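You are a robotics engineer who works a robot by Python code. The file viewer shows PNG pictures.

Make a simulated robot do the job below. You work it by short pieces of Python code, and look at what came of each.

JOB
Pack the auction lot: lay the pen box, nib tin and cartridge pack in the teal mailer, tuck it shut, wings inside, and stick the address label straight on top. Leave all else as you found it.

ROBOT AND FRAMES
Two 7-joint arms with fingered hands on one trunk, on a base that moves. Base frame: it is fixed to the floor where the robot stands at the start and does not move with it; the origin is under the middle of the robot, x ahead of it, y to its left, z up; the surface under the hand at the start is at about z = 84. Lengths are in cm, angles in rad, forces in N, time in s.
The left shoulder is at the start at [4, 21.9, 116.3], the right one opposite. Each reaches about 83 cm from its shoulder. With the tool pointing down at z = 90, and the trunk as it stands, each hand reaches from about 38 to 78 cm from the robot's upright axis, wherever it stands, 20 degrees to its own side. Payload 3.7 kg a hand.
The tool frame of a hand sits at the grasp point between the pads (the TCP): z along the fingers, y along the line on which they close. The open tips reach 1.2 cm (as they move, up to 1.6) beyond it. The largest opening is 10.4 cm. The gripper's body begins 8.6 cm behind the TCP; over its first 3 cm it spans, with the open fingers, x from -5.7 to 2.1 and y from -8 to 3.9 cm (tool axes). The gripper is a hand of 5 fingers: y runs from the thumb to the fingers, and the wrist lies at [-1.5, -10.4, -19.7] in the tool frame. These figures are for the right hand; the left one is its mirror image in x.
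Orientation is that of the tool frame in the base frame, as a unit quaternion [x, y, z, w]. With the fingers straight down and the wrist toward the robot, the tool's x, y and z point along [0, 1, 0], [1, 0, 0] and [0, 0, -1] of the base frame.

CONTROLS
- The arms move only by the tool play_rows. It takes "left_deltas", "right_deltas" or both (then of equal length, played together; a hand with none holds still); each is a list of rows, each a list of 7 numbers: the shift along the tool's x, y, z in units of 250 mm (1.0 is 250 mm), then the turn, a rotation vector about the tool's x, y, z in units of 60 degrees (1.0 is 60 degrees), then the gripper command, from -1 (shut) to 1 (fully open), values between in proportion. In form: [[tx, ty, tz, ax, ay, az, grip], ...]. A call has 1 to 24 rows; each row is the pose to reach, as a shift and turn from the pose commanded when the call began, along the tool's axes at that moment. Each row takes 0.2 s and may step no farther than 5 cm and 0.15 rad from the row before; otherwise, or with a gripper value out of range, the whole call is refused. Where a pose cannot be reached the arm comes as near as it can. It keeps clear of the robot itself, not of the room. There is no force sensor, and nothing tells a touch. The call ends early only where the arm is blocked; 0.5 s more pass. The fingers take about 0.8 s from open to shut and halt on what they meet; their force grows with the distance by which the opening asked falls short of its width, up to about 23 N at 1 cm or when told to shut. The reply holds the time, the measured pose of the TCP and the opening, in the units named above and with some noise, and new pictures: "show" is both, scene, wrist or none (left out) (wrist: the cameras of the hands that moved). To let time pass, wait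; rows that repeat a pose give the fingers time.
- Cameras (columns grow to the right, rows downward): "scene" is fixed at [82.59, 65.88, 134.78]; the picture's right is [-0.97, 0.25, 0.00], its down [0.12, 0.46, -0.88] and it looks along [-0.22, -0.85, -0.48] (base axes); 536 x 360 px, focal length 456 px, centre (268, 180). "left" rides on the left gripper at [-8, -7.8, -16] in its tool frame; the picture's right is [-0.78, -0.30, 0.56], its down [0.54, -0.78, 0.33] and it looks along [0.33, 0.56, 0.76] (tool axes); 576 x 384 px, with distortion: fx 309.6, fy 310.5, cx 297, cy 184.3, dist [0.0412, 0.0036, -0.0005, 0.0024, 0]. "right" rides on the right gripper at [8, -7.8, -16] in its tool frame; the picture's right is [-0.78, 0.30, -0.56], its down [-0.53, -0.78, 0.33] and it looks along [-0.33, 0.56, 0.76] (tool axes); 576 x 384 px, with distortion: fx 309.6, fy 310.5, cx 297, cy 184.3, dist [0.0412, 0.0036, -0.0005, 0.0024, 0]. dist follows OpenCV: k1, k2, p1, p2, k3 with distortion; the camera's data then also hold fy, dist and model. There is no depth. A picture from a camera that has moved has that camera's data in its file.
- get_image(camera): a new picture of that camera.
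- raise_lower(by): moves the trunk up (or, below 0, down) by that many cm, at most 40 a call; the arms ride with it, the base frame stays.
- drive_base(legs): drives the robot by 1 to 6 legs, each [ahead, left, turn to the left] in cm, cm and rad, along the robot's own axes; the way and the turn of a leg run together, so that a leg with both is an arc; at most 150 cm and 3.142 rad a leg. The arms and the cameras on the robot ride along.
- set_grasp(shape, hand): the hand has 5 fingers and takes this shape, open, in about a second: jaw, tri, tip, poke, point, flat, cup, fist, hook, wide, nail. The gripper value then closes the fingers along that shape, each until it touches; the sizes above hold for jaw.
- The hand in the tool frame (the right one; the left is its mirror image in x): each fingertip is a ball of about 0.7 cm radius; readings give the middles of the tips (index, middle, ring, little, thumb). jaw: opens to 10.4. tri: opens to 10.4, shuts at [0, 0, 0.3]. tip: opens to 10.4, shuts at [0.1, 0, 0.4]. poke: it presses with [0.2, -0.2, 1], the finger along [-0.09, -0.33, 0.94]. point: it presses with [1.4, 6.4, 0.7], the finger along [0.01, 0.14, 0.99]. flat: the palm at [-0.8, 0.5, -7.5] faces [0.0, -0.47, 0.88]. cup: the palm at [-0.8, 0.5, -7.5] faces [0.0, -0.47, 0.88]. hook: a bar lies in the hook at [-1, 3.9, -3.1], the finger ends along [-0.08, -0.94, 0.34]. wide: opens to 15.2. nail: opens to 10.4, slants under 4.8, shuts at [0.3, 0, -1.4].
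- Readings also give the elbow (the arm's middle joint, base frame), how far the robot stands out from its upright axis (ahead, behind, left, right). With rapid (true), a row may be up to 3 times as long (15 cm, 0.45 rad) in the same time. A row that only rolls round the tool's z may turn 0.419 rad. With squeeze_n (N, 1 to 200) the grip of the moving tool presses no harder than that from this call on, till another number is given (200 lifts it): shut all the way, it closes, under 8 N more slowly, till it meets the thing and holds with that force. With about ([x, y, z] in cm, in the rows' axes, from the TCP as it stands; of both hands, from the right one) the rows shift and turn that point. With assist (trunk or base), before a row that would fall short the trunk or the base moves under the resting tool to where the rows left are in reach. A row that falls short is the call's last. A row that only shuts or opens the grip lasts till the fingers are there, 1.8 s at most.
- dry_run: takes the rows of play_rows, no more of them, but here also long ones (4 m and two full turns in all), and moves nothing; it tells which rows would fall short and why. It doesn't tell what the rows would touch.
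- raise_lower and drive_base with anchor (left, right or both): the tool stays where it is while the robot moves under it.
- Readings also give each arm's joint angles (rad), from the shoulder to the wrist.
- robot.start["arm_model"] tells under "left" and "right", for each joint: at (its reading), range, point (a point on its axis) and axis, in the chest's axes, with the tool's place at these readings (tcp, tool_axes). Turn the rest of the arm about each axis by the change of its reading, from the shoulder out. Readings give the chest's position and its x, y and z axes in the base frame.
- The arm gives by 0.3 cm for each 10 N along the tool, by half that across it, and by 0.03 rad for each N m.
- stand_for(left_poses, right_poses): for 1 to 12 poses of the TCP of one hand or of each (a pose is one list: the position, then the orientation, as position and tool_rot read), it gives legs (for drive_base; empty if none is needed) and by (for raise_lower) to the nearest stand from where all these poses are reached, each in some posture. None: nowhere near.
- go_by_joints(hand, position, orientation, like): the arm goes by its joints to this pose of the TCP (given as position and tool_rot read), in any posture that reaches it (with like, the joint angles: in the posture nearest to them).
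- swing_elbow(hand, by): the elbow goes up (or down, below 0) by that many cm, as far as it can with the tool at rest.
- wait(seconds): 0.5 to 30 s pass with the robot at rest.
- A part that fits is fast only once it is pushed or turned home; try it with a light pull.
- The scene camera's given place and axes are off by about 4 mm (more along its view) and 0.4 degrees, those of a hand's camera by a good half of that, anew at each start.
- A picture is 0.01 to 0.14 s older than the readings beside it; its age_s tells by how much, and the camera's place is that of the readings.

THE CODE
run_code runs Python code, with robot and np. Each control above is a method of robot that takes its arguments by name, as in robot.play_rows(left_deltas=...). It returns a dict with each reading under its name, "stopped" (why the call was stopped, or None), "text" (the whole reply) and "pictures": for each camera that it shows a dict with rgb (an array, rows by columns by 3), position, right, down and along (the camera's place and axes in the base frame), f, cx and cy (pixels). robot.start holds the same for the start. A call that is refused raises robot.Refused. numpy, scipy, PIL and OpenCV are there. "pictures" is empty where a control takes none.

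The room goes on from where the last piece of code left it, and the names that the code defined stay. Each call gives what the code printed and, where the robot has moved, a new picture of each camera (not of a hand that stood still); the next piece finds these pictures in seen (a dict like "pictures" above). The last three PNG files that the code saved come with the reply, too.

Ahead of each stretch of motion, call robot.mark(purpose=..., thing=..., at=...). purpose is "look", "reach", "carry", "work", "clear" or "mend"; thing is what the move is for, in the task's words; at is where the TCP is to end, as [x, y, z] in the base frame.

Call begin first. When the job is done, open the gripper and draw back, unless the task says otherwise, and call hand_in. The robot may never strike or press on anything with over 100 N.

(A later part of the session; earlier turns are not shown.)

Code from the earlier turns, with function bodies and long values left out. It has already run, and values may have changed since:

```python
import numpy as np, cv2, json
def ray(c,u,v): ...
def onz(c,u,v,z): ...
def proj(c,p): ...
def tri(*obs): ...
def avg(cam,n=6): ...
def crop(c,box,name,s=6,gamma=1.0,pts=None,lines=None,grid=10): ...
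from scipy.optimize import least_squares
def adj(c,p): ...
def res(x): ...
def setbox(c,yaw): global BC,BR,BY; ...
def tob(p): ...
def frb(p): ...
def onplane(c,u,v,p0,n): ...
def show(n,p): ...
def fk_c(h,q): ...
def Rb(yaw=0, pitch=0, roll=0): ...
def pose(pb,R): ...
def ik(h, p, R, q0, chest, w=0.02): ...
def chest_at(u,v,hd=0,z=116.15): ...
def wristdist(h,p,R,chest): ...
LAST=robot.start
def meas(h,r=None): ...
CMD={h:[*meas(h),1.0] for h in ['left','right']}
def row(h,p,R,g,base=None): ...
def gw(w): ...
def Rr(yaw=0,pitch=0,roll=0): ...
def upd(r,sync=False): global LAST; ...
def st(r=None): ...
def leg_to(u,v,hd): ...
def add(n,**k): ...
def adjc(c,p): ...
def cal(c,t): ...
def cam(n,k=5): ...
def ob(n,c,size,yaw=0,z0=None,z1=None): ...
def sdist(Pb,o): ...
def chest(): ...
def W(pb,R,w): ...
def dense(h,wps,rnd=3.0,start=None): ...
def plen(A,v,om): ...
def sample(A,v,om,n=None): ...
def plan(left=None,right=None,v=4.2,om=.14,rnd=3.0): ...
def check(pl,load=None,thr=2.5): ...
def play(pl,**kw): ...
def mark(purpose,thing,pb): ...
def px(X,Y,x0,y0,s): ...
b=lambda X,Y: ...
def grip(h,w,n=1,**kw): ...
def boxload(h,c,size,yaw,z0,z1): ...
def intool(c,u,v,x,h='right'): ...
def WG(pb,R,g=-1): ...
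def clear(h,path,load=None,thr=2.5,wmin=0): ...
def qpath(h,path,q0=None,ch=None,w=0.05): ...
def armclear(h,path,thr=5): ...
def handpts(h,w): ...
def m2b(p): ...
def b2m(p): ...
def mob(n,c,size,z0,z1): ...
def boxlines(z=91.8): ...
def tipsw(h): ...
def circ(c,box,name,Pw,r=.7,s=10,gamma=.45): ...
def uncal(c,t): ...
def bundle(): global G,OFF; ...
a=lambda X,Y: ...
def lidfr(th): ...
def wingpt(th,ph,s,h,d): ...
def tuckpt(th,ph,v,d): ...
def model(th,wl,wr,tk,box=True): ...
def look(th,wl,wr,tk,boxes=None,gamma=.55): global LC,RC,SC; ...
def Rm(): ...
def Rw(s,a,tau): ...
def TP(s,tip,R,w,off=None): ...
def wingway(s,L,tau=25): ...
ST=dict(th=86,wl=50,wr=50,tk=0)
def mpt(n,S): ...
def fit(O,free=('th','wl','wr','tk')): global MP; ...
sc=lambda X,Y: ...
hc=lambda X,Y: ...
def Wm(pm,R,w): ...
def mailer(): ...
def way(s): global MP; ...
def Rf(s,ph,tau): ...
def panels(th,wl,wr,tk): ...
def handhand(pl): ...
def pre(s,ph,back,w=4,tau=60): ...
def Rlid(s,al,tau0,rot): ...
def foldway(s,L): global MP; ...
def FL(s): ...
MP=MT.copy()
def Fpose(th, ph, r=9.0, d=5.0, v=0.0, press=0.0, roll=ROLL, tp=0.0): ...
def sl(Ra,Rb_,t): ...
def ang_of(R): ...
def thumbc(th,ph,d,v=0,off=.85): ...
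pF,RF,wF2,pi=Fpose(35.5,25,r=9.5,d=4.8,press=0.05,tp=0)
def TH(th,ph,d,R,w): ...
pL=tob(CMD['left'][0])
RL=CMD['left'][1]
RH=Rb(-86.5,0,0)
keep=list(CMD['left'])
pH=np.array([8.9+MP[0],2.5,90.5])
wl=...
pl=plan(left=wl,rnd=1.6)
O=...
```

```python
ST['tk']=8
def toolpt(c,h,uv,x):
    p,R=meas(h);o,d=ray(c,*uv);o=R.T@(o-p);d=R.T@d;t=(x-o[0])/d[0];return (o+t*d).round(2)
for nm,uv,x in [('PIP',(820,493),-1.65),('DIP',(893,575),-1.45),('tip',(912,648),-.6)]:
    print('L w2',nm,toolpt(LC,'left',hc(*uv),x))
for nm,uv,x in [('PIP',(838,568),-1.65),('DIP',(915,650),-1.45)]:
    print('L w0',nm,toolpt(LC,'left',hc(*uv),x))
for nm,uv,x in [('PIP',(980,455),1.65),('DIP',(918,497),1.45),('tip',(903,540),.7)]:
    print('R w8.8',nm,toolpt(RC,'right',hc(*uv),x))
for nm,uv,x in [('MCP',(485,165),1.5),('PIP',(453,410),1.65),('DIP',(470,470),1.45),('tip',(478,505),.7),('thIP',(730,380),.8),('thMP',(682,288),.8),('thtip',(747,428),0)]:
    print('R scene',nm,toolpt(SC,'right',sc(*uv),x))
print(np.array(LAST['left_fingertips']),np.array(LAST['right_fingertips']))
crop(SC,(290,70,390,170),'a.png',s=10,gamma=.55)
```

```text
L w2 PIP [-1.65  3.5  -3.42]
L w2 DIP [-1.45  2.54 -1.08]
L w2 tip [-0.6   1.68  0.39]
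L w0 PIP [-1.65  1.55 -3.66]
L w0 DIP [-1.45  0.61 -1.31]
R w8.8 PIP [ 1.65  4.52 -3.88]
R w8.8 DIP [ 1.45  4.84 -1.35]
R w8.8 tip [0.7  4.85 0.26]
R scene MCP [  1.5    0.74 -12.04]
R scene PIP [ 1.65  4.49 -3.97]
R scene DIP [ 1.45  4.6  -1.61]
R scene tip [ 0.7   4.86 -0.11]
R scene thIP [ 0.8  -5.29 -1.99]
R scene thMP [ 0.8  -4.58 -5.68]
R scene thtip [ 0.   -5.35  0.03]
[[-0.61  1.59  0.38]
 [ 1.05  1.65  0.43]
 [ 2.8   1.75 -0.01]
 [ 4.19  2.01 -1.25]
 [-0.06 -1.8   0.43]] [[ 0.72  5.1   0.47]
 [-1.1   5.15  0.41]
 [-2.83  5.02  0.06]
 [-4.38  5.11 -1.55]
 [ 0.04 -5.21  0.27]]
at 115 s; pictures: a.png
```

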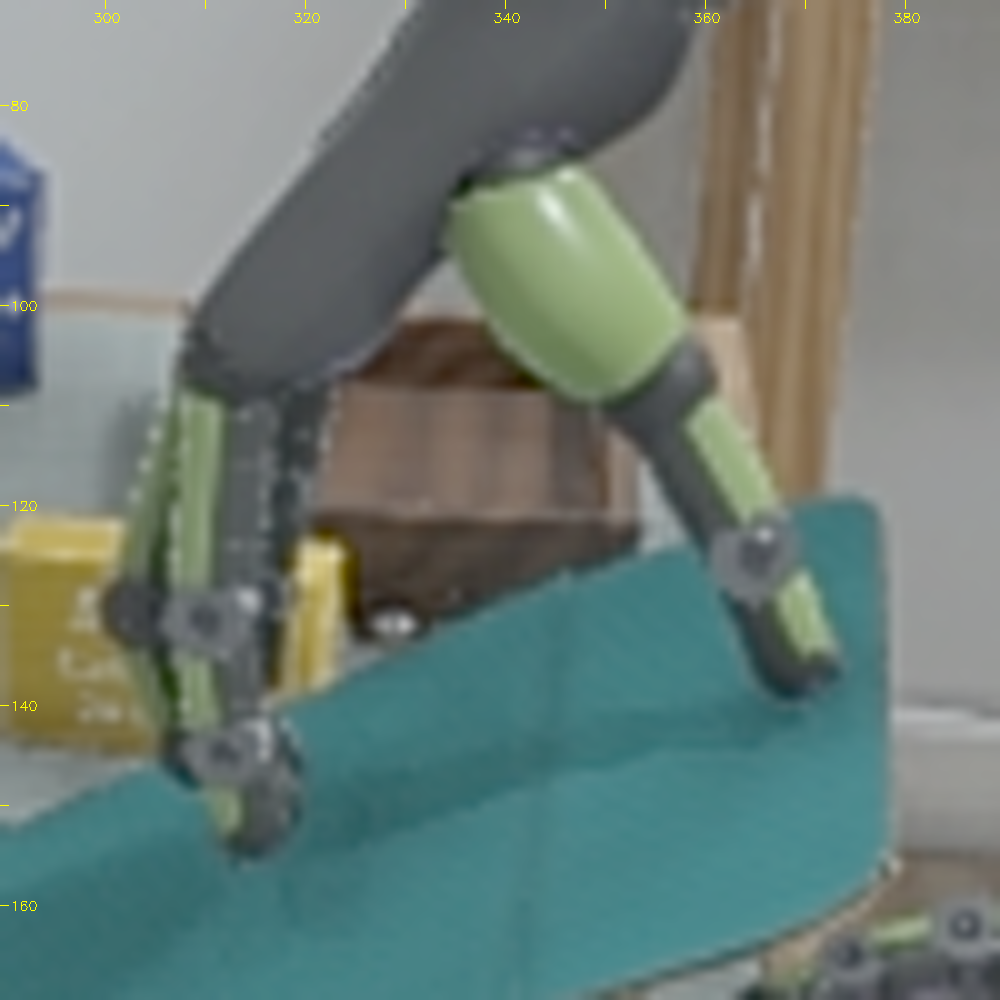

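```python
mailer();panels(30,92,92,8)
def Hpose(th,r=9.3,v=5.0,zf=90.7,gap=.15,roll=-8,yaw=0):
    o,e,n=lidfr(th);t=o+e*r+n*.85+[0,v,0]
    def f(x):
        R=Rb(MP[2]+yaw,x[0],roll);tt=x[1]/2+.7;p=frb(m2b(t))-R@np.array([0,-tt,.28])
        tips=np.array([b2m(tob(p+R@np.array(q))) for q in [(-.65,tt,.42),(1.1,tt,.41),(2.8,tt,.03)]])
        return p,R,tips
    s=least_squares(lambda x:[f(x)[2][:,0].min()-(7.5+.72+gap),f(x)[2][1,2]-zf],[-37,9])
    p,R,tips=f(s.x);return tob(p),R,s.x[1],s.x[0],tips
for roll,yaw in [(-8,0),(-12,-5),(0,0)]:
    pH,RH,wH,pi,tips=Hpose(31,roll=roll,yaw=yaw);print(roll,yaw,pH,round(wH,1),round(pi,1),tips.round(2).tolist())
pH,RH,wH,pi,tips=Hpose(31,roll=-10,yaw=-3,v=4.5)
wl=[W([-8.9,16,94.6],Rb(-91,7,85),2.0),W([-4.5,19.5,98.5],Rb(-84,2,63),3),W([0,17,104],Rb(-50,-10,15),6),W([3.8,9,102],Rb(-12,-30,-10),wH),W(pH+[.9,0.3,3.2],RH,wH)]
pl=plan(left=wl,rnd=1.6);check(pl,thr=3.0);armclear('left',pl['left'])
print(qpath('left',pl['left'])[:,[0,1,2,3,4,5,6,8,9,10,11]].round(2))
handhand({'right':[CMD['right']]*len(pl['left']),'left':pl['left']})
handhand({'right':[CMD['right']],'left':[W(pH,RH,wH)]});clear('left',[W(pH,RH,wH)],None,3)
print(qpath('left',pl['left']+[W(pH,RH,wH)])[-1].round(2))
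```

```text
-8 0 [ 3.96  4.31 94.39] 9.5 -36.7 [[8.51, 4.34, 90.89], [8.37, 6.07, 90.7], [8.45, 7.81, 90.81]]
-12 -5 [ 3.91  3.94 94.42] 9.4 -36.5 [[8.43, 3.58, 90.98], [8.37, 5.3, 90.7], [8.53, 7.04, 90.71]]
0 0 [ 3.92  4.27 94.33] 9.5 -37.4 [[8.37, 4.35, 90.69], [8.38, 6.1, 90.7], [8.61, 7.8, 91.0]]
rows 23
left clear {'front': (1.4, 0), 'sideL': (1.6, 0), 'tuck': (1.2, 0), 'wingL': (1.6, 0), 'back': (2.0, 22), 'lid': (1.9, 22)}
every row is in reach
left 
left arm {} ikerr 0.0 elbow end [-14.49  26.64 116.46] q [ 1.56  0.16 -1.44  0.91  1.59 -1.58  0.74]
[[  0.54   1.    -1.41   2.37  -1.02  -0.79   0.31  26.88 -36.17  49.09 100.47]
 [  0.55   1.18  -1.37   2.37  -1.15  -0.64   0.56  26.81 -38.64  52.08 104.77]
 [  0.69   1.27  -1.37   2.41  -0.83  -0.55   0.47  25.54 -38.75  53.22 108.  ]
 [  0.91   1.31  -1.43   2.44  -0.36  -0.53   0.25  24.91 -37.91  53.58 110.41]
 [  1.15   1.31  -1.49   2.42   0.12  -0.55   0.01  25.32 -36.89  53.63 112.43]
 [  1.27   1.26  -1.5    2.41   0.39  -0.67  -0.06  25.6  -34.95  53.05 113.12]
 [  1.36   1.19  -1.48   2.39   0.59  -0.8   -0.05  26.32 -32.77  52.19 113.73]
 [  1.43   1.12  -1.46   2.34   0.75  -0.92  -0.03  27.62 -30.62  51.16 114.48]
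 [  1.49   1.05  -1.44   2.27   0.9   -1.03   0.    29.42 -28.62  49.99 115.32]
 [  1.54   0.98  -1.42   2.19   1.04  -1.12   0.03  31.63 -26.8   48.72 116.18]
 [  1.58   0.91  -1.41   2.09   1.16  -1.2    0.06  34.12 -25.17  47.37 117.  ]
 [  1.61   0.85  -1.39   1.98   1.27  -1.28   0.08  36.81 -23.7   45.97 117.76]
 [  1.64   0.78  -1.39   1.87   1.36  -1.35   0.11  39.57 -22.36  44.5  118.41]
 [  1.65   0.72  -1.39   1.78   1.39  -1.4    0.2   41.59 -21.08  42.93 118.67]
 [  1.65   0.66  -1.4    1.69   1.42  -1.43   0.29  43.46 -19.95  41.37 118.79]
 [  1.65   0.6   -1.4    1.6    1.45  -1.47   0.38  45.32 -18.95  39.81 118.83]
 [  1.64   0.54  -1.4    1.51   1.48  -1.5    0.46  47.16 -18.08  38.27 118.81]
 [  1.64   0.49  -1.41   1.42   1.51  -1.52   0.53  48.95 -17.32  36.75 118.72]
 [  1.63   0.44  -1.4    1.32   1.54  -1.55   0.61  50.67 -16.66  35.24 118.57]
 [  1.62   0.39  -1.4    1.22   1.57  -1.57   0.68  52.29 -16.09  33.74 118.36]
 [  1.6    0.29  -1.42   1.08   1.58  -1.58   0.73  54.33 -15.17  30.66 117.54]
 [  1.57   0.2   -1.43   0.97   1.58  -1.58   0.74  55.88 -14.64  27.92 116.79]
 [  1.56   0.16  -1.44   0.91   1.59  -1.58   0.74  56.58 -14.49  26.64 116.46]]
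hand-hand (np.float64(-1.7), 16)
hand-hand (np.float64(1.6), 0)
left clear {'sideL': (2.2, 0), 'purple': (2.7, 0), 'back': (0.2, 0), 'lid': (0.1, 0)}
[  1.51   0.18  -1.46   0.98   1.56  -1.52   0.78   0.    55.73 -14.62  27.41 114.72]
at 115 s; pictures: scene
```

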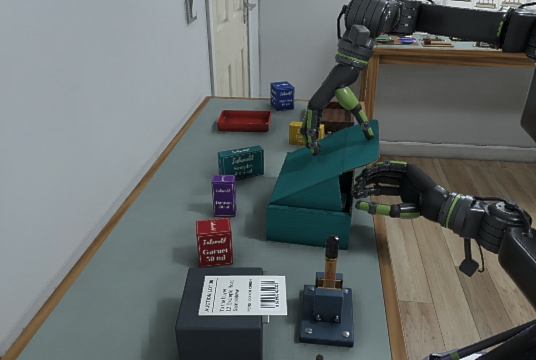

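```python
_hp=handpts
def handpts(h,w):
    P=_hp(h,w);s=1 if h=='right' else -1
    return np.r_[P,[[s*x,-8.3,-16.8,1.3] for x in (2,4,6)]]
pH,RH,wH,pi,tips=Hpose(31,roll=-13,yaw=-5,v=5.6);print(pH,wH,pi,tips)
wl=[W([-8.9,16.5,94.6],Rb(-91,7,85),2.0),W([-4,20.5,99],Rb(-84,2,61),3),W([3,20,103.5],Rb(-50,-12,12),6),W([5.3,12.5,101],Rb(-16,-31,-13),wH),W(pH+[.9,0.4,3.2],RH,wH)]
pl=plan(left=wl,rnd=1.6);check(pl,thr=3.5);armclear('left',pl['left'])
Q=qpath('left',pl['left']);print(Q[:,8].min(),Q[:,5].min())
handhand({'right':[CMD['right']]*len(pl['left']),'left':pl['left']})
handhand({'right':[CMD['right']],'left':[W(pH,RH,wH)]});clear('left',[W(pH,RH,wH)],None,3)
print([round(float(np.linalg.norm((a[0]+a[1]@[-8,-7.8,-16])-(CMD['right'][0]+CMD['right'][1]@[8,-7.8,-16]))),1) for a in pl['left']])
```

```text
[ 3.95  4.54 94.43] 9.424429951972092 -36.35886700620353 [[ 8.45  4.18 91.01]
 [ 8.37  5.9  90.7 ]
 [ 8.51  7.63 90.69]]
rows 23
left clear {'front': (1.4, 0), 'sideL': (1.6, 0), 'lid': (1.9, 22), 'tuck': (1.2, 0), 'wingL': (1.6, 0), 'pen': (3.1, 5), 'back': (2.0, 22)}
every row is in reach
left 
left arm {} ikerr 0.0 elbow end [-14.7   28.29 117.05] q [ 1.59  0.21 -1.5   0.94  1.68 -1.52  0.72]
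25.143239367671214 -1.5321426705148853
hand-hand (np.float64(2.8), 15)
hand-hand (np.float64(2.8), 0)
left clear {'sideL': (1.7, 0), 'purple': (2.7, 0), 'back': (0.2, 0), 'lid': (0.1, 0)}
[40.4, 41.5, 39.8, 37.2, 34.5, 31.8, 29.0, 26.0, 23.0, 20.1, 17.2, 14.6, 12.5, 10.5, 8.8, 7.8, 8.0, 9.1, 10.8, 12.7, 13.6, 14.8, 15.5]
at 115 s; pictures: scene
```

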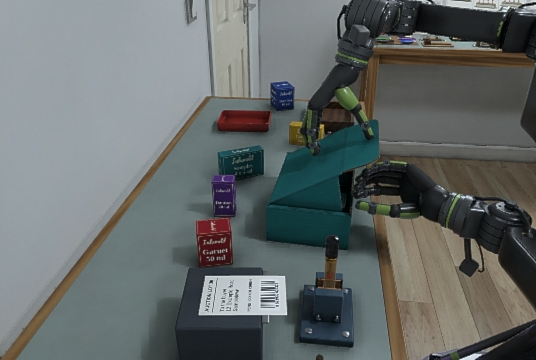

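```python
wl=[W([-8.9,16.5,94.6],Rb(-91,7,85),2.0),W([-3.5,20,99],Rb(-84,2,61),3),W([5,21,102.5],Rb(-52,-13,12),6),W([6.5,13.5,100.5],Rb(-18,-33,-14),wH),W(pH+[.9,0.4,3.2],RH,wH)]
pl=plan(left=wl,rnd=1.6);check(pl,thr=3.5);armclear('left',pl['left'])
handhand({'right':[CMD['right']]*len(pl['left']),'left':pl['left']})
dm=min(np.linalg.norm((a[0]+a[1]@[-8,-7.8,-16])-(CMD['right'][0]+CMD['right'][1]@[8,-7.8,-16])) for a in pl['left']);print(dm)
if dm>9.3:
    mark('reach','lid and back wall of the mailer',pH);play(pl);look(30,92,92,8)
```

```text
rows 24
left clear {'front': (1.4, 0), 'sideL': (1.6, 0), 'lid': (1.9, 23), 'tuck': (1.2, 0), 'wingL': (1.6, 0), 'pen': (3.3, 5), 'garnet': (3.0, 20), 'back': (2.0, 23)}
every row is in reach
left 
left arm {} ikerr 0.0 elbow end [-14.72  28.32 117.49] q [ 1.6   0.21 -1.54  0.94  1.71 -1.5   0.72]
hand-hand (np.float64(3.4), 23)
9.689202443081534
t 120.3 stopped None
left box [ 4.68  5.02 97.68] err [-0.17  0.08  0.05] ang 0.1 w 9.45 elbow [-14.79  29.   118.46] q [ 1.62  0.23 -1.57  0.98  1.74 -1.48  0.73]
right box [ -5.13   0.24 100.39] err [ 0.07 -0.02  0.01] ang 0.1 w 8.86 elbow [-16.74 -33.39 118.16] q [ 1.62  0.48 -1.45  1.81  1.4  -1.46  1.45]
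base [-49.84   1.24   0.  ] -0.1 chest z 116.65
at 120 s; pictures: scene, left, a.png, b.png, c.png
```

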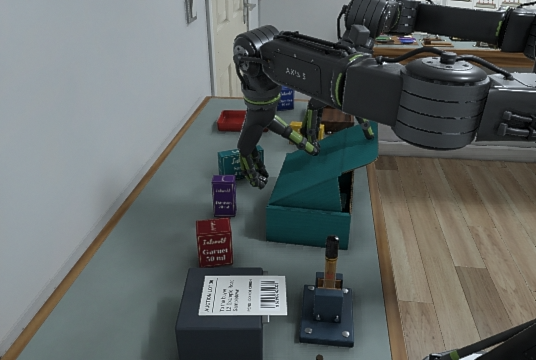

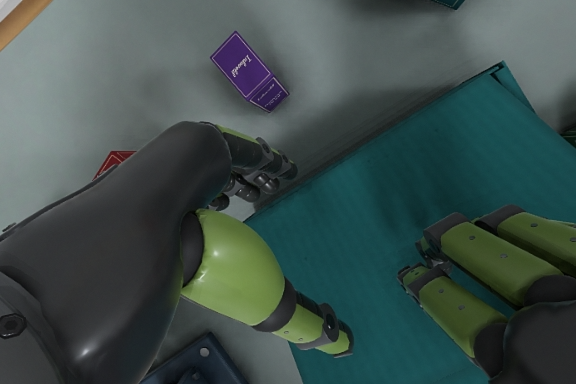

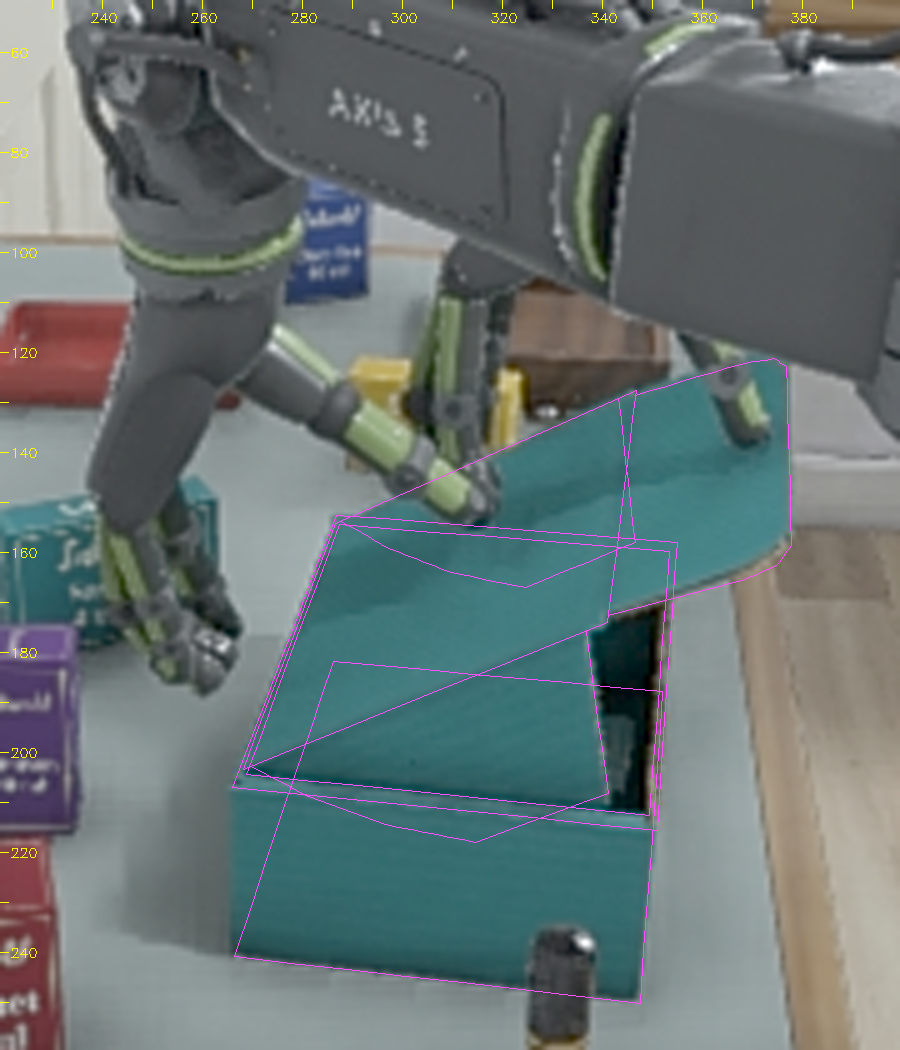

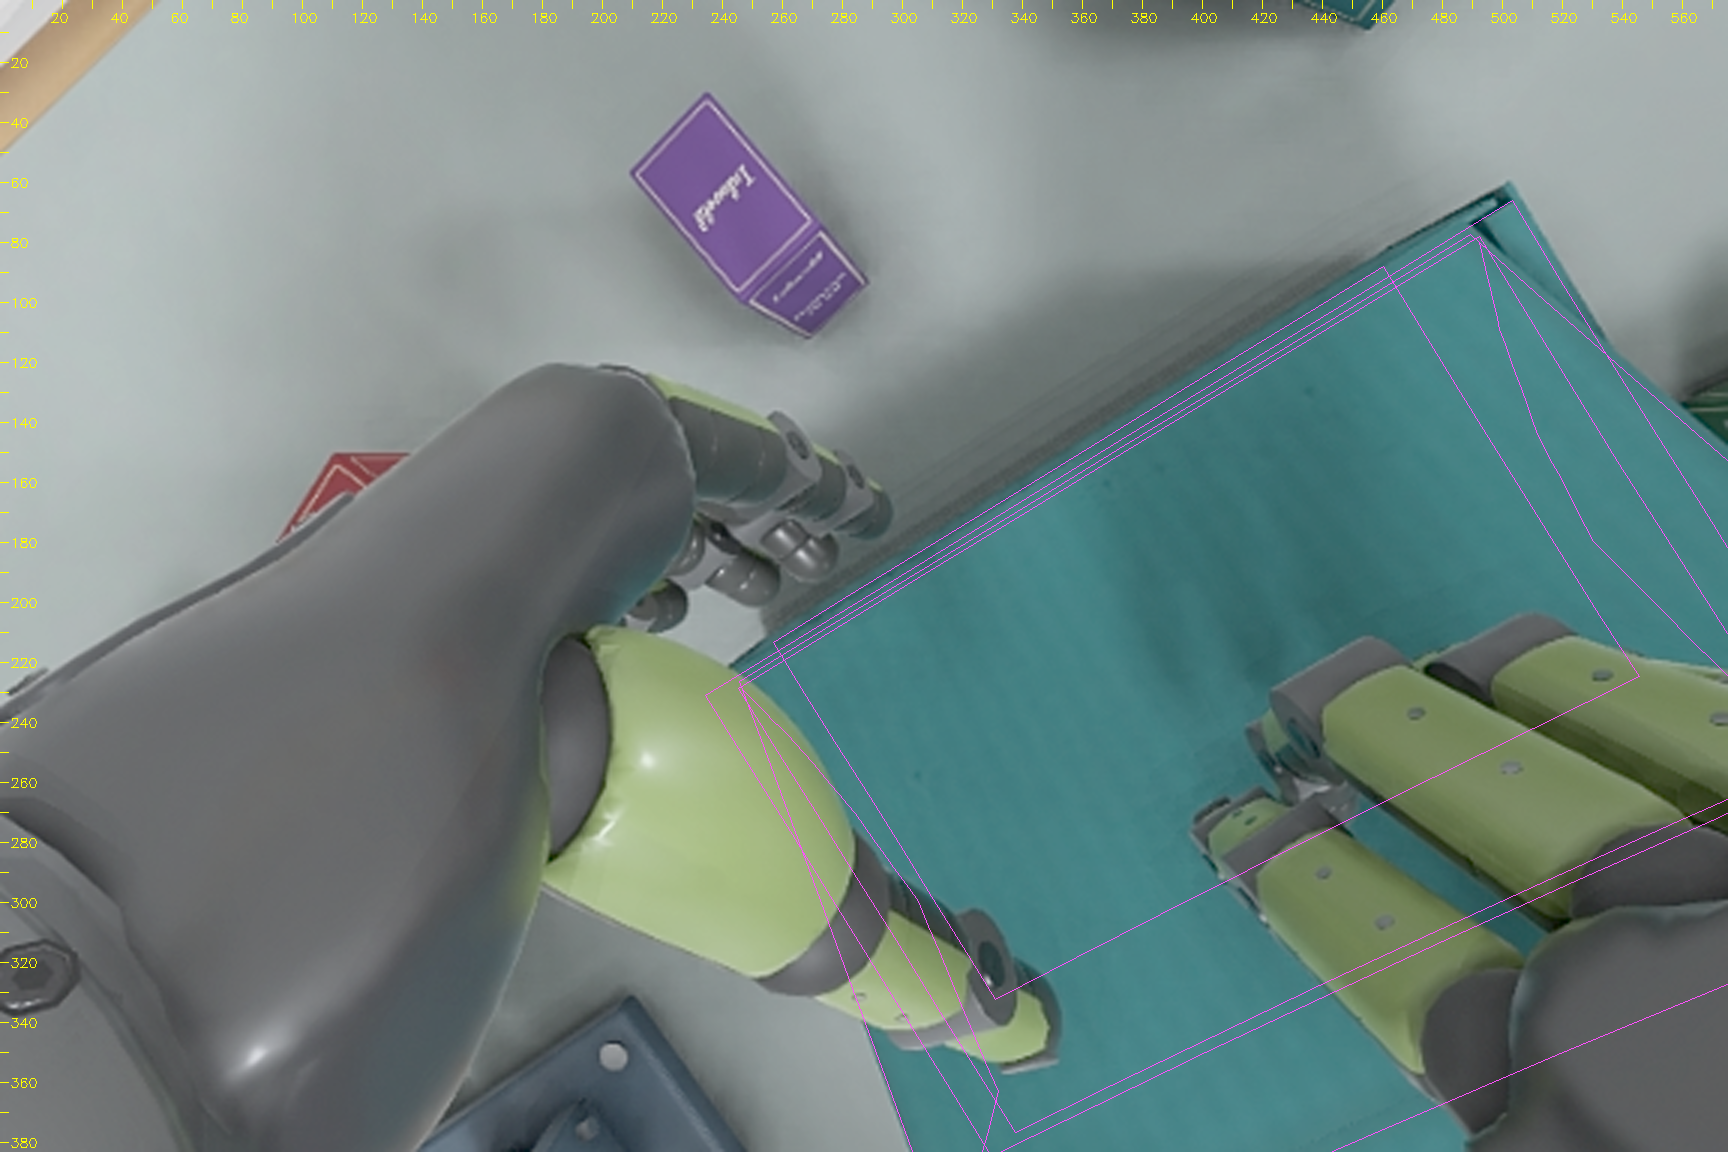

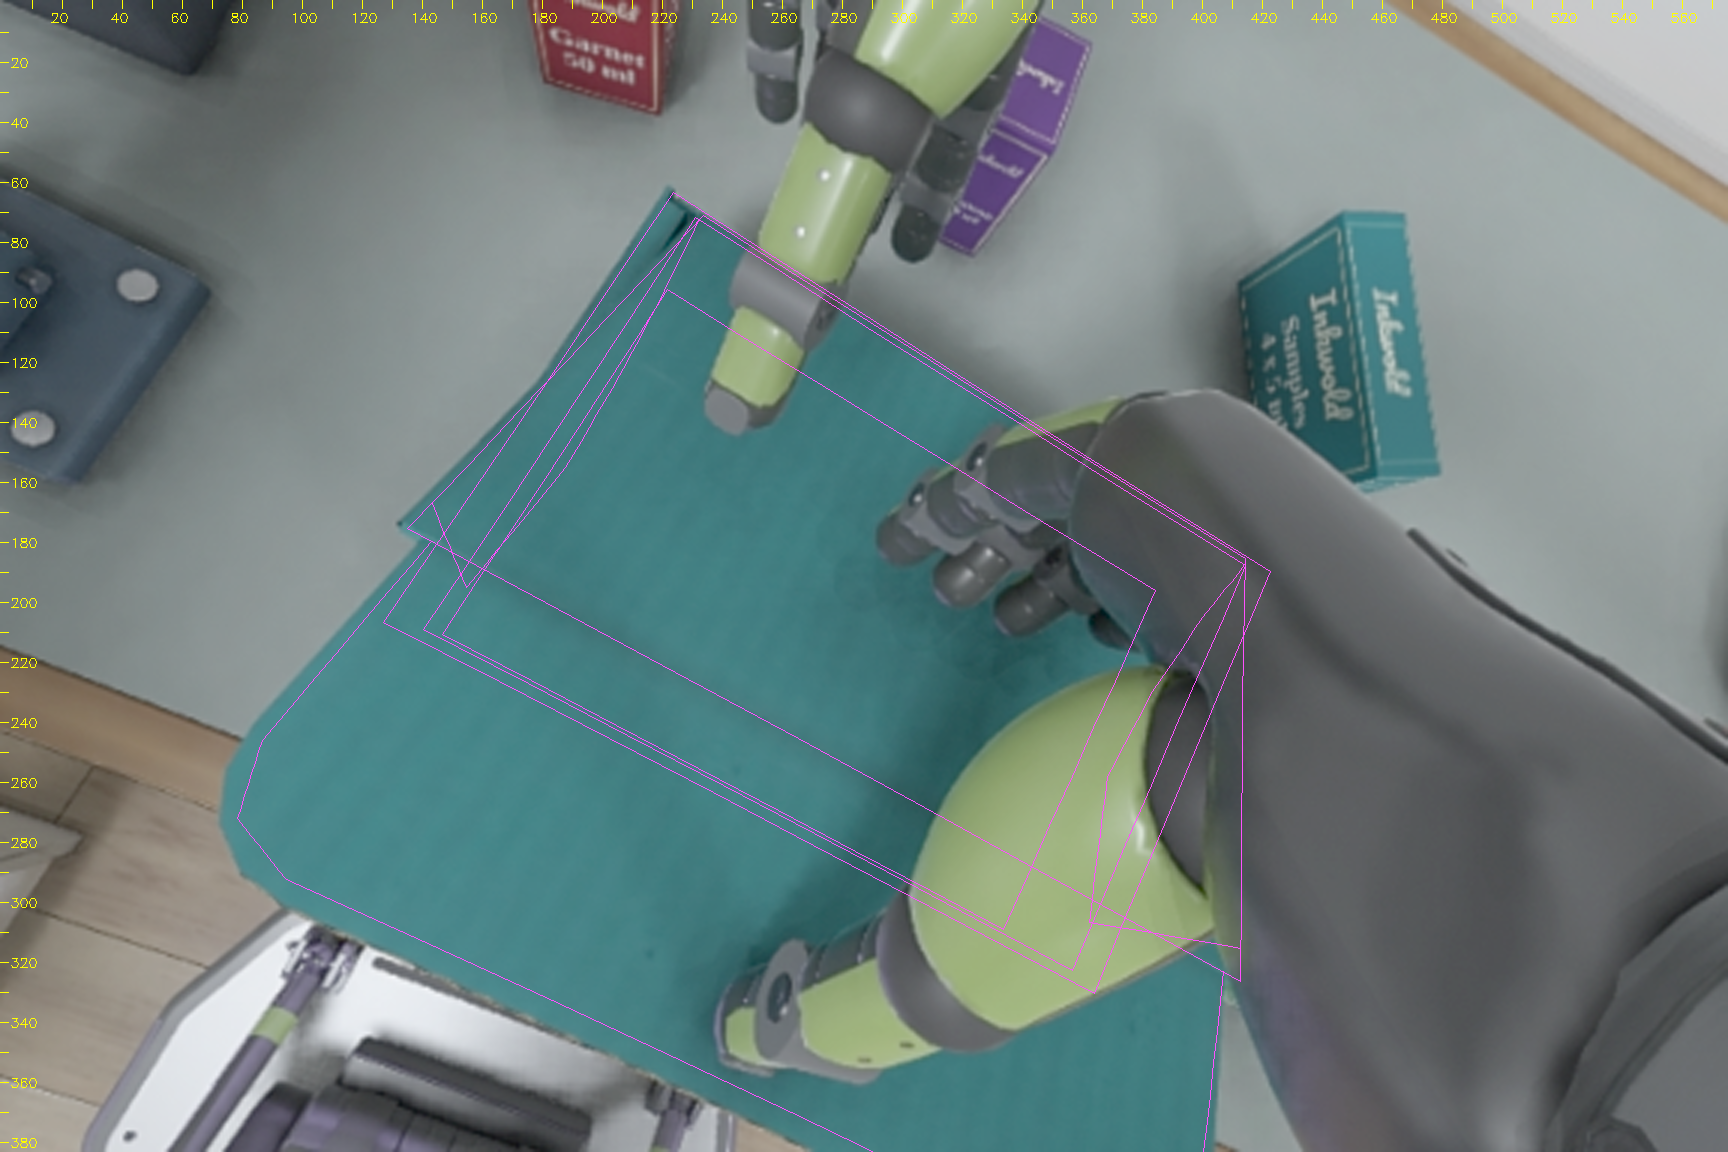

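```python
pH,RH,wH2,pi,tips=Hpose(31,roll=-13,yaw=-5,v=5.6,gap=.3);print(pH,wH2,wH,pi)
mark('reach','lid and back wall of the mailer',pH)
play(plan(left=[W(pH+[.35,0,.8],RH,wH),W(pH,RH,wH)],v=1.5,rnd=.6))
print(np.array([b2m(tob(x)) for x in tipsw('left')]))
FL=6.5;VF=4.0
def prof(s):
    a,b,c=np.array([1.65,.43]),np.array([2.85,-1.0]),np.array([4.3,-3.3]);l=np.linalg.norm(b-a)
    p,d=(a+(b-a)*s/l,(b-a)/l) if s<l else (b+(c-b)/np.linalg.norm(c-b)*(s-l),(c-b)/np.linalg.norm(c-b))
    return p+.85*np.array([-d[1],d[0]])
def Edge(th,ph,pitch,s,back=0):
    R=Rb(MP[2],pitch,0);q=prof(s);return (frb(m2b(tuckpt(th,ph,VF,FL)))-R@np.array([-1.1,q[0]+back*.82,q[1]+back*.57]),R,gw(2.0))
def Ball(th,ph,pitch,d):
    R=Rb(MP[2],pitch,0);return (frb(m2b(thumbc(th,ph,d,VF)))-R@np.array([-1.1,1.65,.43]),R,gw(2.0))
KF=[Edge(30.5,3,-15,2.6,1.0),Edge(30.5,5,-15,2.6),Edge(30.5,25,-6,2.6),Edge(30.5,45,4,2.6),Edge(30.5,62,13,2.2),Edge(30.5,78,22,1.5),Edge(30.5,92,31,.3),Ball(30.5,103,38,5.5),Ball(30.5,114,44,4.4)]
for k in KF: print(b2m(tob(k[0])), b2m(tob(k[0]+k[1]@[-1.1,1.65,.43])))
wr=[W([-6.5,.4,104.3],RF,7),W([-12,2.5,105.2],Rb(MP[2],-16,4),2.5),KF[0]]
panels(30.5,92,92,2)
pl=plan(right=wr,rnd=1.5);check(pl,thr=2.5);handhand({'left':[CMD['left']]*len(pl['right']),'right':pl['right']})
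pl2=plan(right=wr+KF[1:],rnd=1.0);check(pl2,thr=1.5);handhand({'left':[CMD['left']]*len(pl2['right']),'right':pl2['right']})
Q=qpath('right',pl2['right']);print(Q[:,[5,7,8]].T.round(1))
```

```text
[ 4.02  4.53 94.43] 9.543001959431452 9.424429951972092 -35.891545667515516
t 121.8 stopped None
left box [ 4.21  4.56 94.52] err [0.19 0.03 0.09] ang 0.2 w 9.45 elbow [-15.06  29.35 116.51] q [ 1.57  0.25 -1.58  1.04  1.7  -1.43  0.77]
right box [ -5.12   0.23 100.39] err [ 0.07 -0.03  0.01] ang 0.1 w 8.86 elbow [-16.74 -33.39 118.16] q [ 1.62  0.48 -1.45  1.81  1.4  -1.46  1.45]
base [-49.84   1.24   0.  ] -0.1 chest z 116.65
[[ 8.8   4.19 91.27]
 [ 8.68  6.01 90.84]
 [ 8.79  7.54 90.75]
 [ 9.52  9.29 92.07]
 [-0.02  5.64 97.5 ]]
[-15.68   5.1  102.92] [-14.2    4.   102.08]
[-15.14   5.1  101.96] [-13.66   4.   101.11]
[-15.67   5.1   99.14] [-14.08   4.    98.54]
[-15.31   5.1   96.19] [-13.63   4.    95.88]
[-14.15   5.1   94.21] [-12.45   4.    94.17]
[-12.5    5.1   93.08] [-10.81   4.    93.3 ]
[-10.77   5.1   92.9 ] [-9.13  4.   93.38]
[-9.17  5.1  93.59] [-7.61  4.   94.27]
[-7.97  5.1  94.15] [-6.49  4.   94.98]
rows 6
right clear {'lid': (1.8, 0), 'tuck': (0.5, 3)}
every row is in reach
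right 
hand-hand (np.float64(3.2), 0)
rows 14
right clear {'tuck': (-0.5, 13), 'front': (1.0, 13), 'lid': (1.5, 13)}
every row is in reach
right 
hand-hand (np.float64(3.2), 0)
[[-1.5 -1.6 -1.6 -1.7 -1.7 -1.7 -1.7 -1.8 -1.8 -1.9 -2.  -2.  -2.  -2. ]
 [ 0.   0.   0.   0.   0.   0.   0.   0.   0.   0.   0.   0.   0.   0. ]
 [40.7 39.6 37.7 36.3 35.8 33.4 31.8 30.9 30.8 31.2 31.9 32.8 33.5 33.8]]
at 122 s; pictures: scene, left
```

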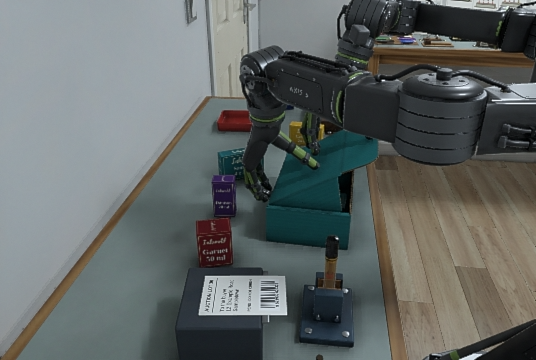

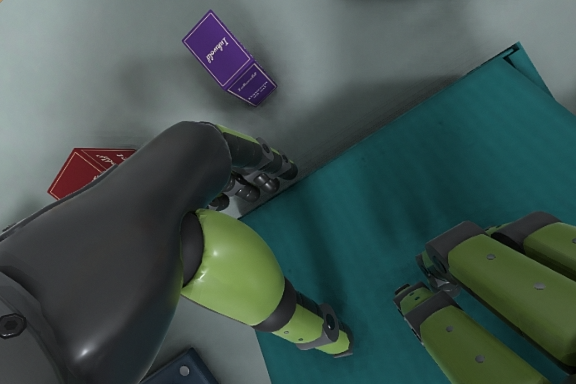

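```python
wr=[W([-6.5,.4,104.8],RF,7),W([-13,2.8,106],Rb(MP[2],-16,4),2.5),Edge(30.5,1,-15,2.6,1.2)]
pl=plan(right=wr,rnd=1.5,v=3.5);check(pl,thr=2.5);handhand({'left':[CMD['left']]*len(pl['right']),'right':pl['right']})
mark('reach','tuck flap of the mailer',tob(wr[-1][0]));play(pl)
print(np.array([b2m(tob(x)) for x in tipsw('left')]));print(np.array([b2m(tob(x)) for x in tipsw('right')]))
look(31,92,92,3)
```

```text
rows 7
right clear {'lid': (1.6, 0), 'tuck': (0.5, 0)}
every row is in reach
right 
hand-hand (np.float64(3.0), 0)
t 123.6 stopped None
left box [ 4.18  4.63 94.52] err [0.16 0.1  0.09] ang 0.1 w 9.38 elbow [-14.58  29.21 116.48] q [ 1.57  0.25 -1.58  1.03  1.7  -1.43  0.76]
right box [-16.09   5.38 103.16] err [-0.04 -0.14 -0.11] ang 0.4 w 2.12 elbow [-15.43 -24.59 124.55] q [ 1.82  0.2  -1.49  2.02  1.47 -1.7   1.88]
base [-49.84   1.24   0.  ] -0.1 chest z 116.45
[[ 8.76  4.26 91.27]
 [ 8.64  6.08 90.84]
 [ 8.75  7.61 90.74]
 [ 9.48  9.37 92.06]
 [-0.05  5.71 97.5 ]]
[[-14.2    5.59 102.36]
 [-14.05   3.95 102.32]
 [-14.02   2.16 102.59]
 [-13.5    0.62 103.82]
 [-17.49   4.95 103.19]]
at 124 s; pictures: scene, right, a.png, b.png, c.png
```

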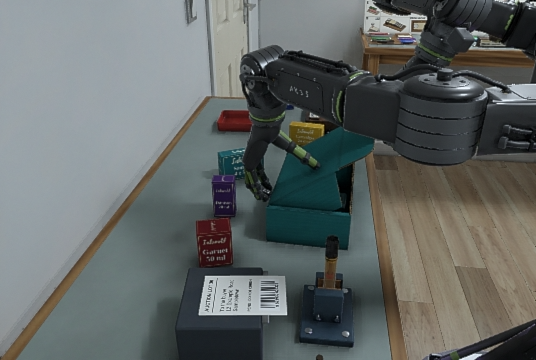

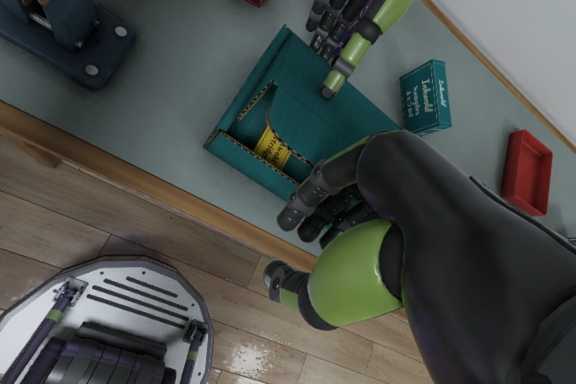

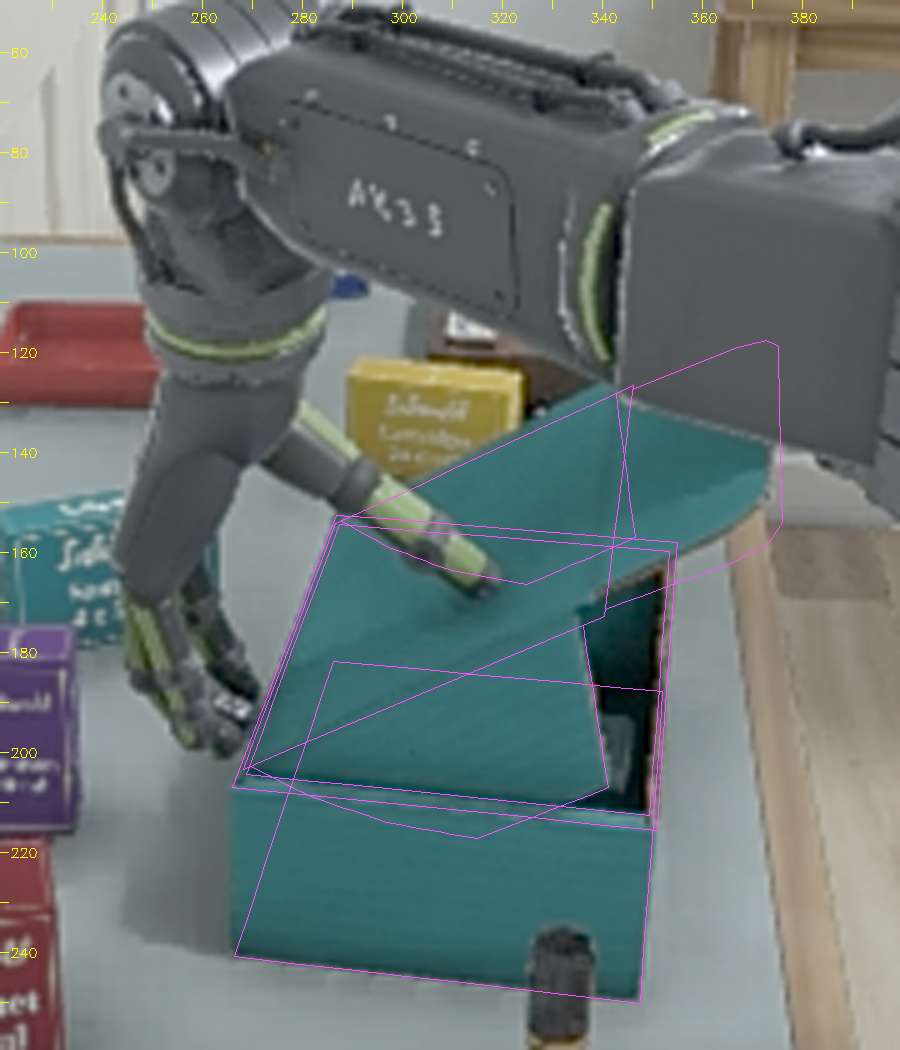

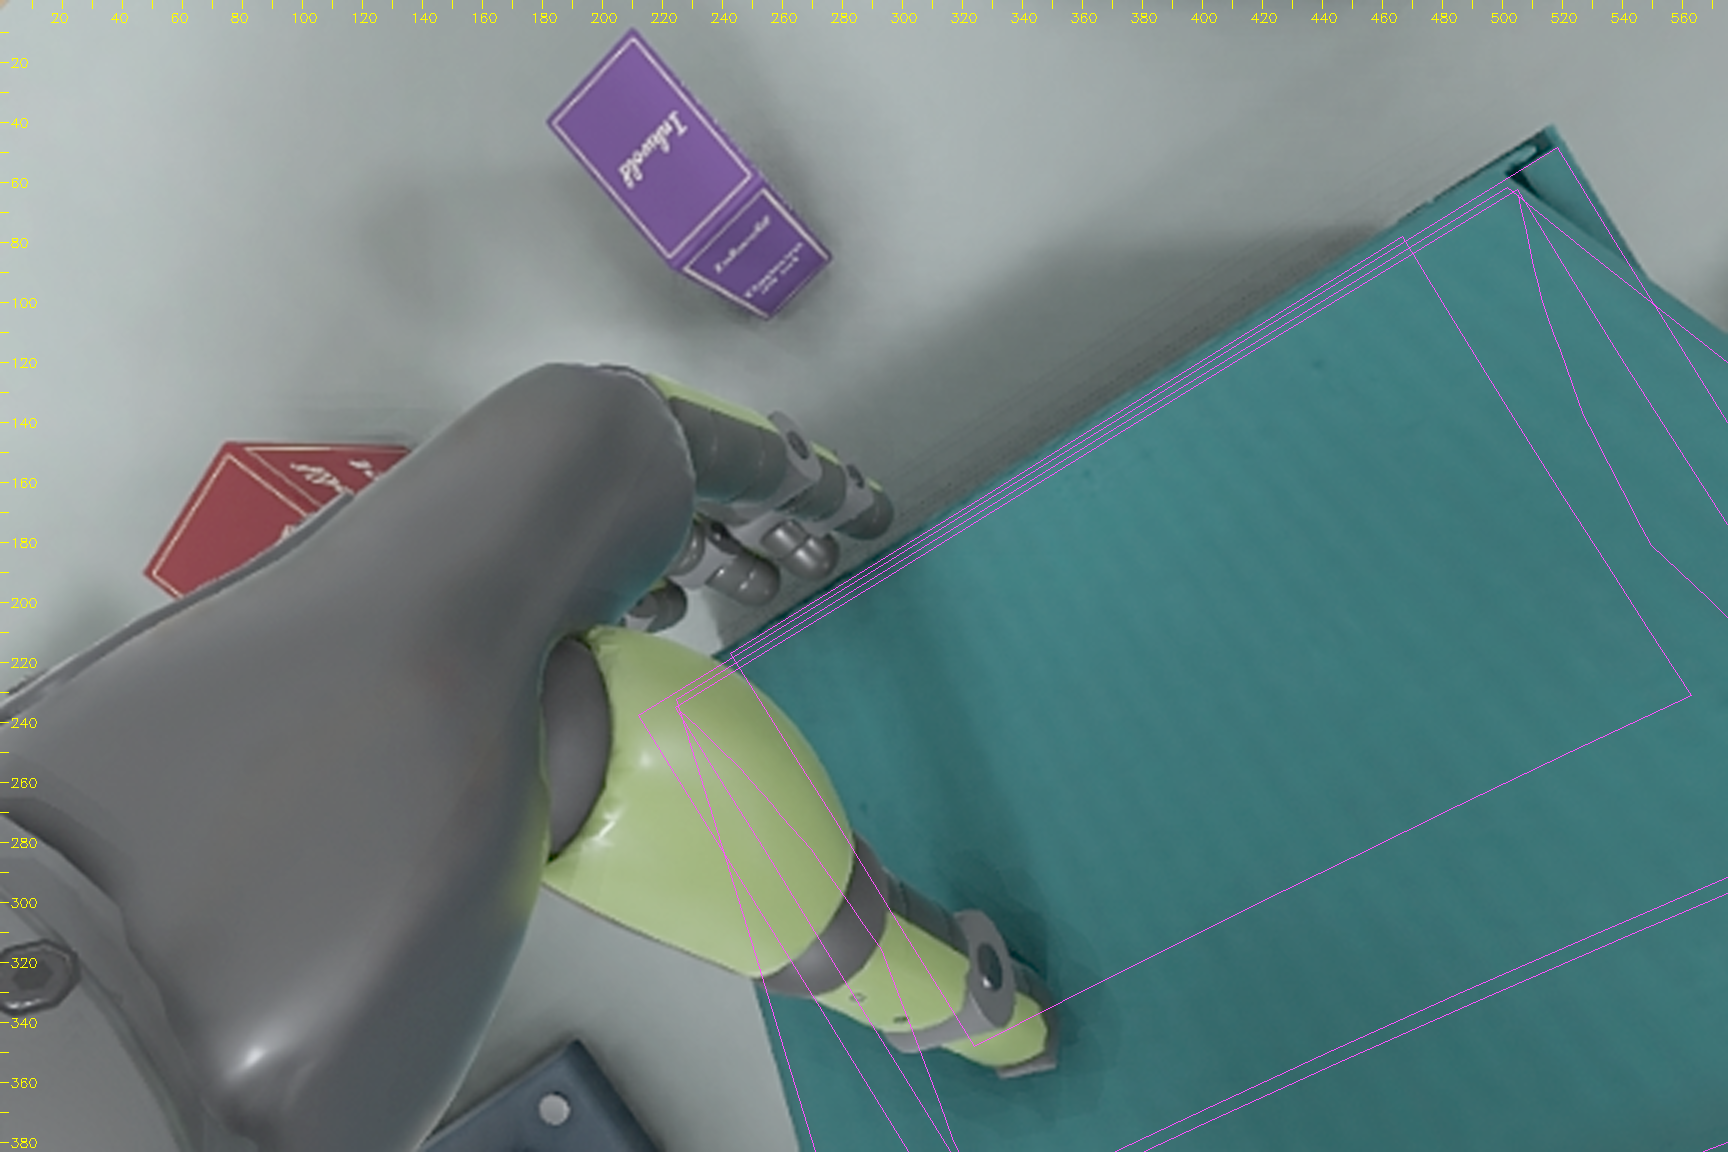

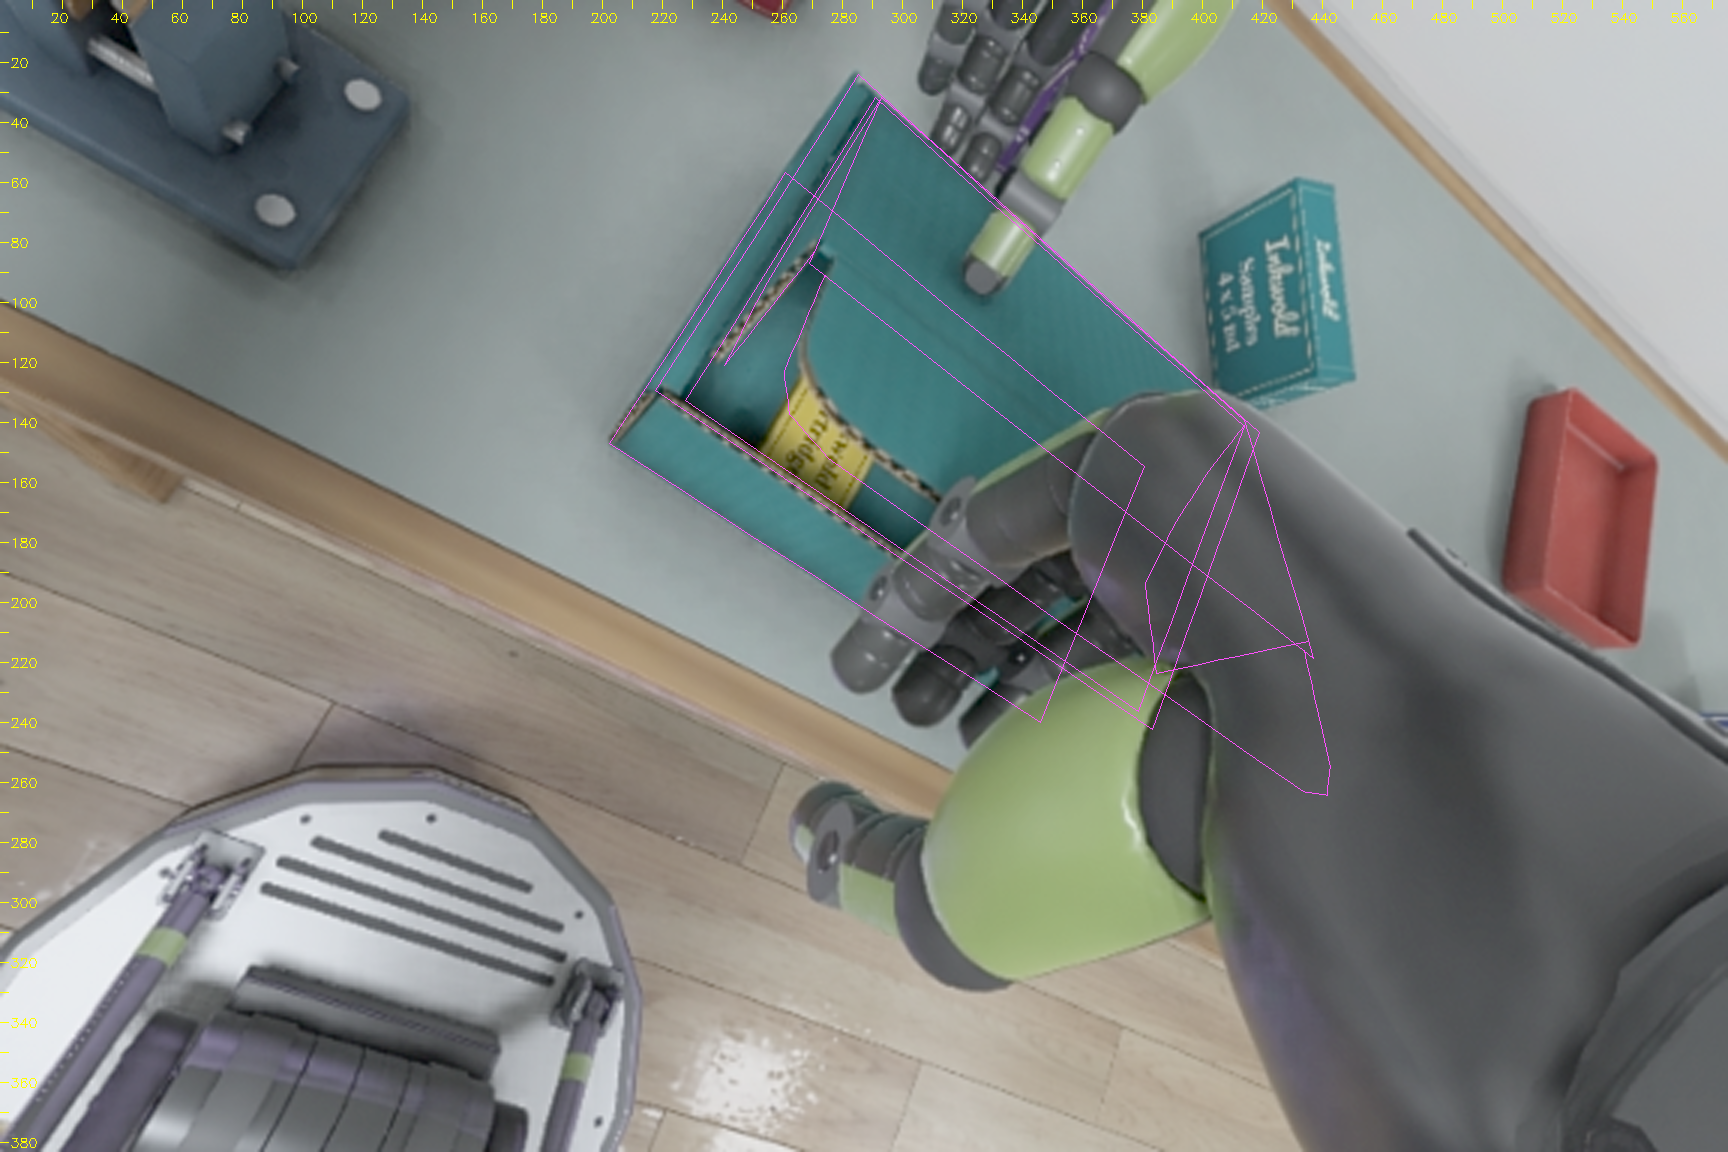

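```python
ST.update(th=33,tk=-3)
keepMP=MP.copy()
O=[(SC,'LBt',sc(232,778)),(SC,'LBb',sc(233,950)),(SC,'LFb',sc(640,997)),(SC,'lidL',sc(582,603)),
(RC,'LBt',hc(857,73)),(RC,'LFb',hc(611,442)),(RC,'LFt',hc(657,388)),(RC,'lidL',hc(820,248)),(LC,'RBt',hc(1553,127))]
fit(O,free=('th',))
# flap edge: ray through edge pixel, intersect with flap plane for several angles
for c,uv in [(RC,hc(880,455)),(RC,hc(935,495)),(SC,sc(775,455))]:
    o,d=ray(c,*uv);o2=b2m(tob(o));d2=b2m(tob(o+d))-o2
    print('ray',[(o2+d2*(z-o2[2])/d2[2]).round(2).tolist() for z in (103,104)])
look(ST['th'],92,92,-4)
```

```text
MP [-0.5  -0.54 -2.97] {'th': np.float64(33.1), 'wl': 92, 'wr': 92, 'tk': -3} cost 2.6
ray [[-10.29, 7.58, 103.0], [-10.78, 7.9, 104.0]]
ray [[-10.3, 5.99, 103.0], [-10.79, 6.39, 104.0]]
ray [[-10.53, 4.38, 103.0], [-10.4, 6.72, 104.0]]
at 124 s; pictures: a.png, b.png, c.png
```

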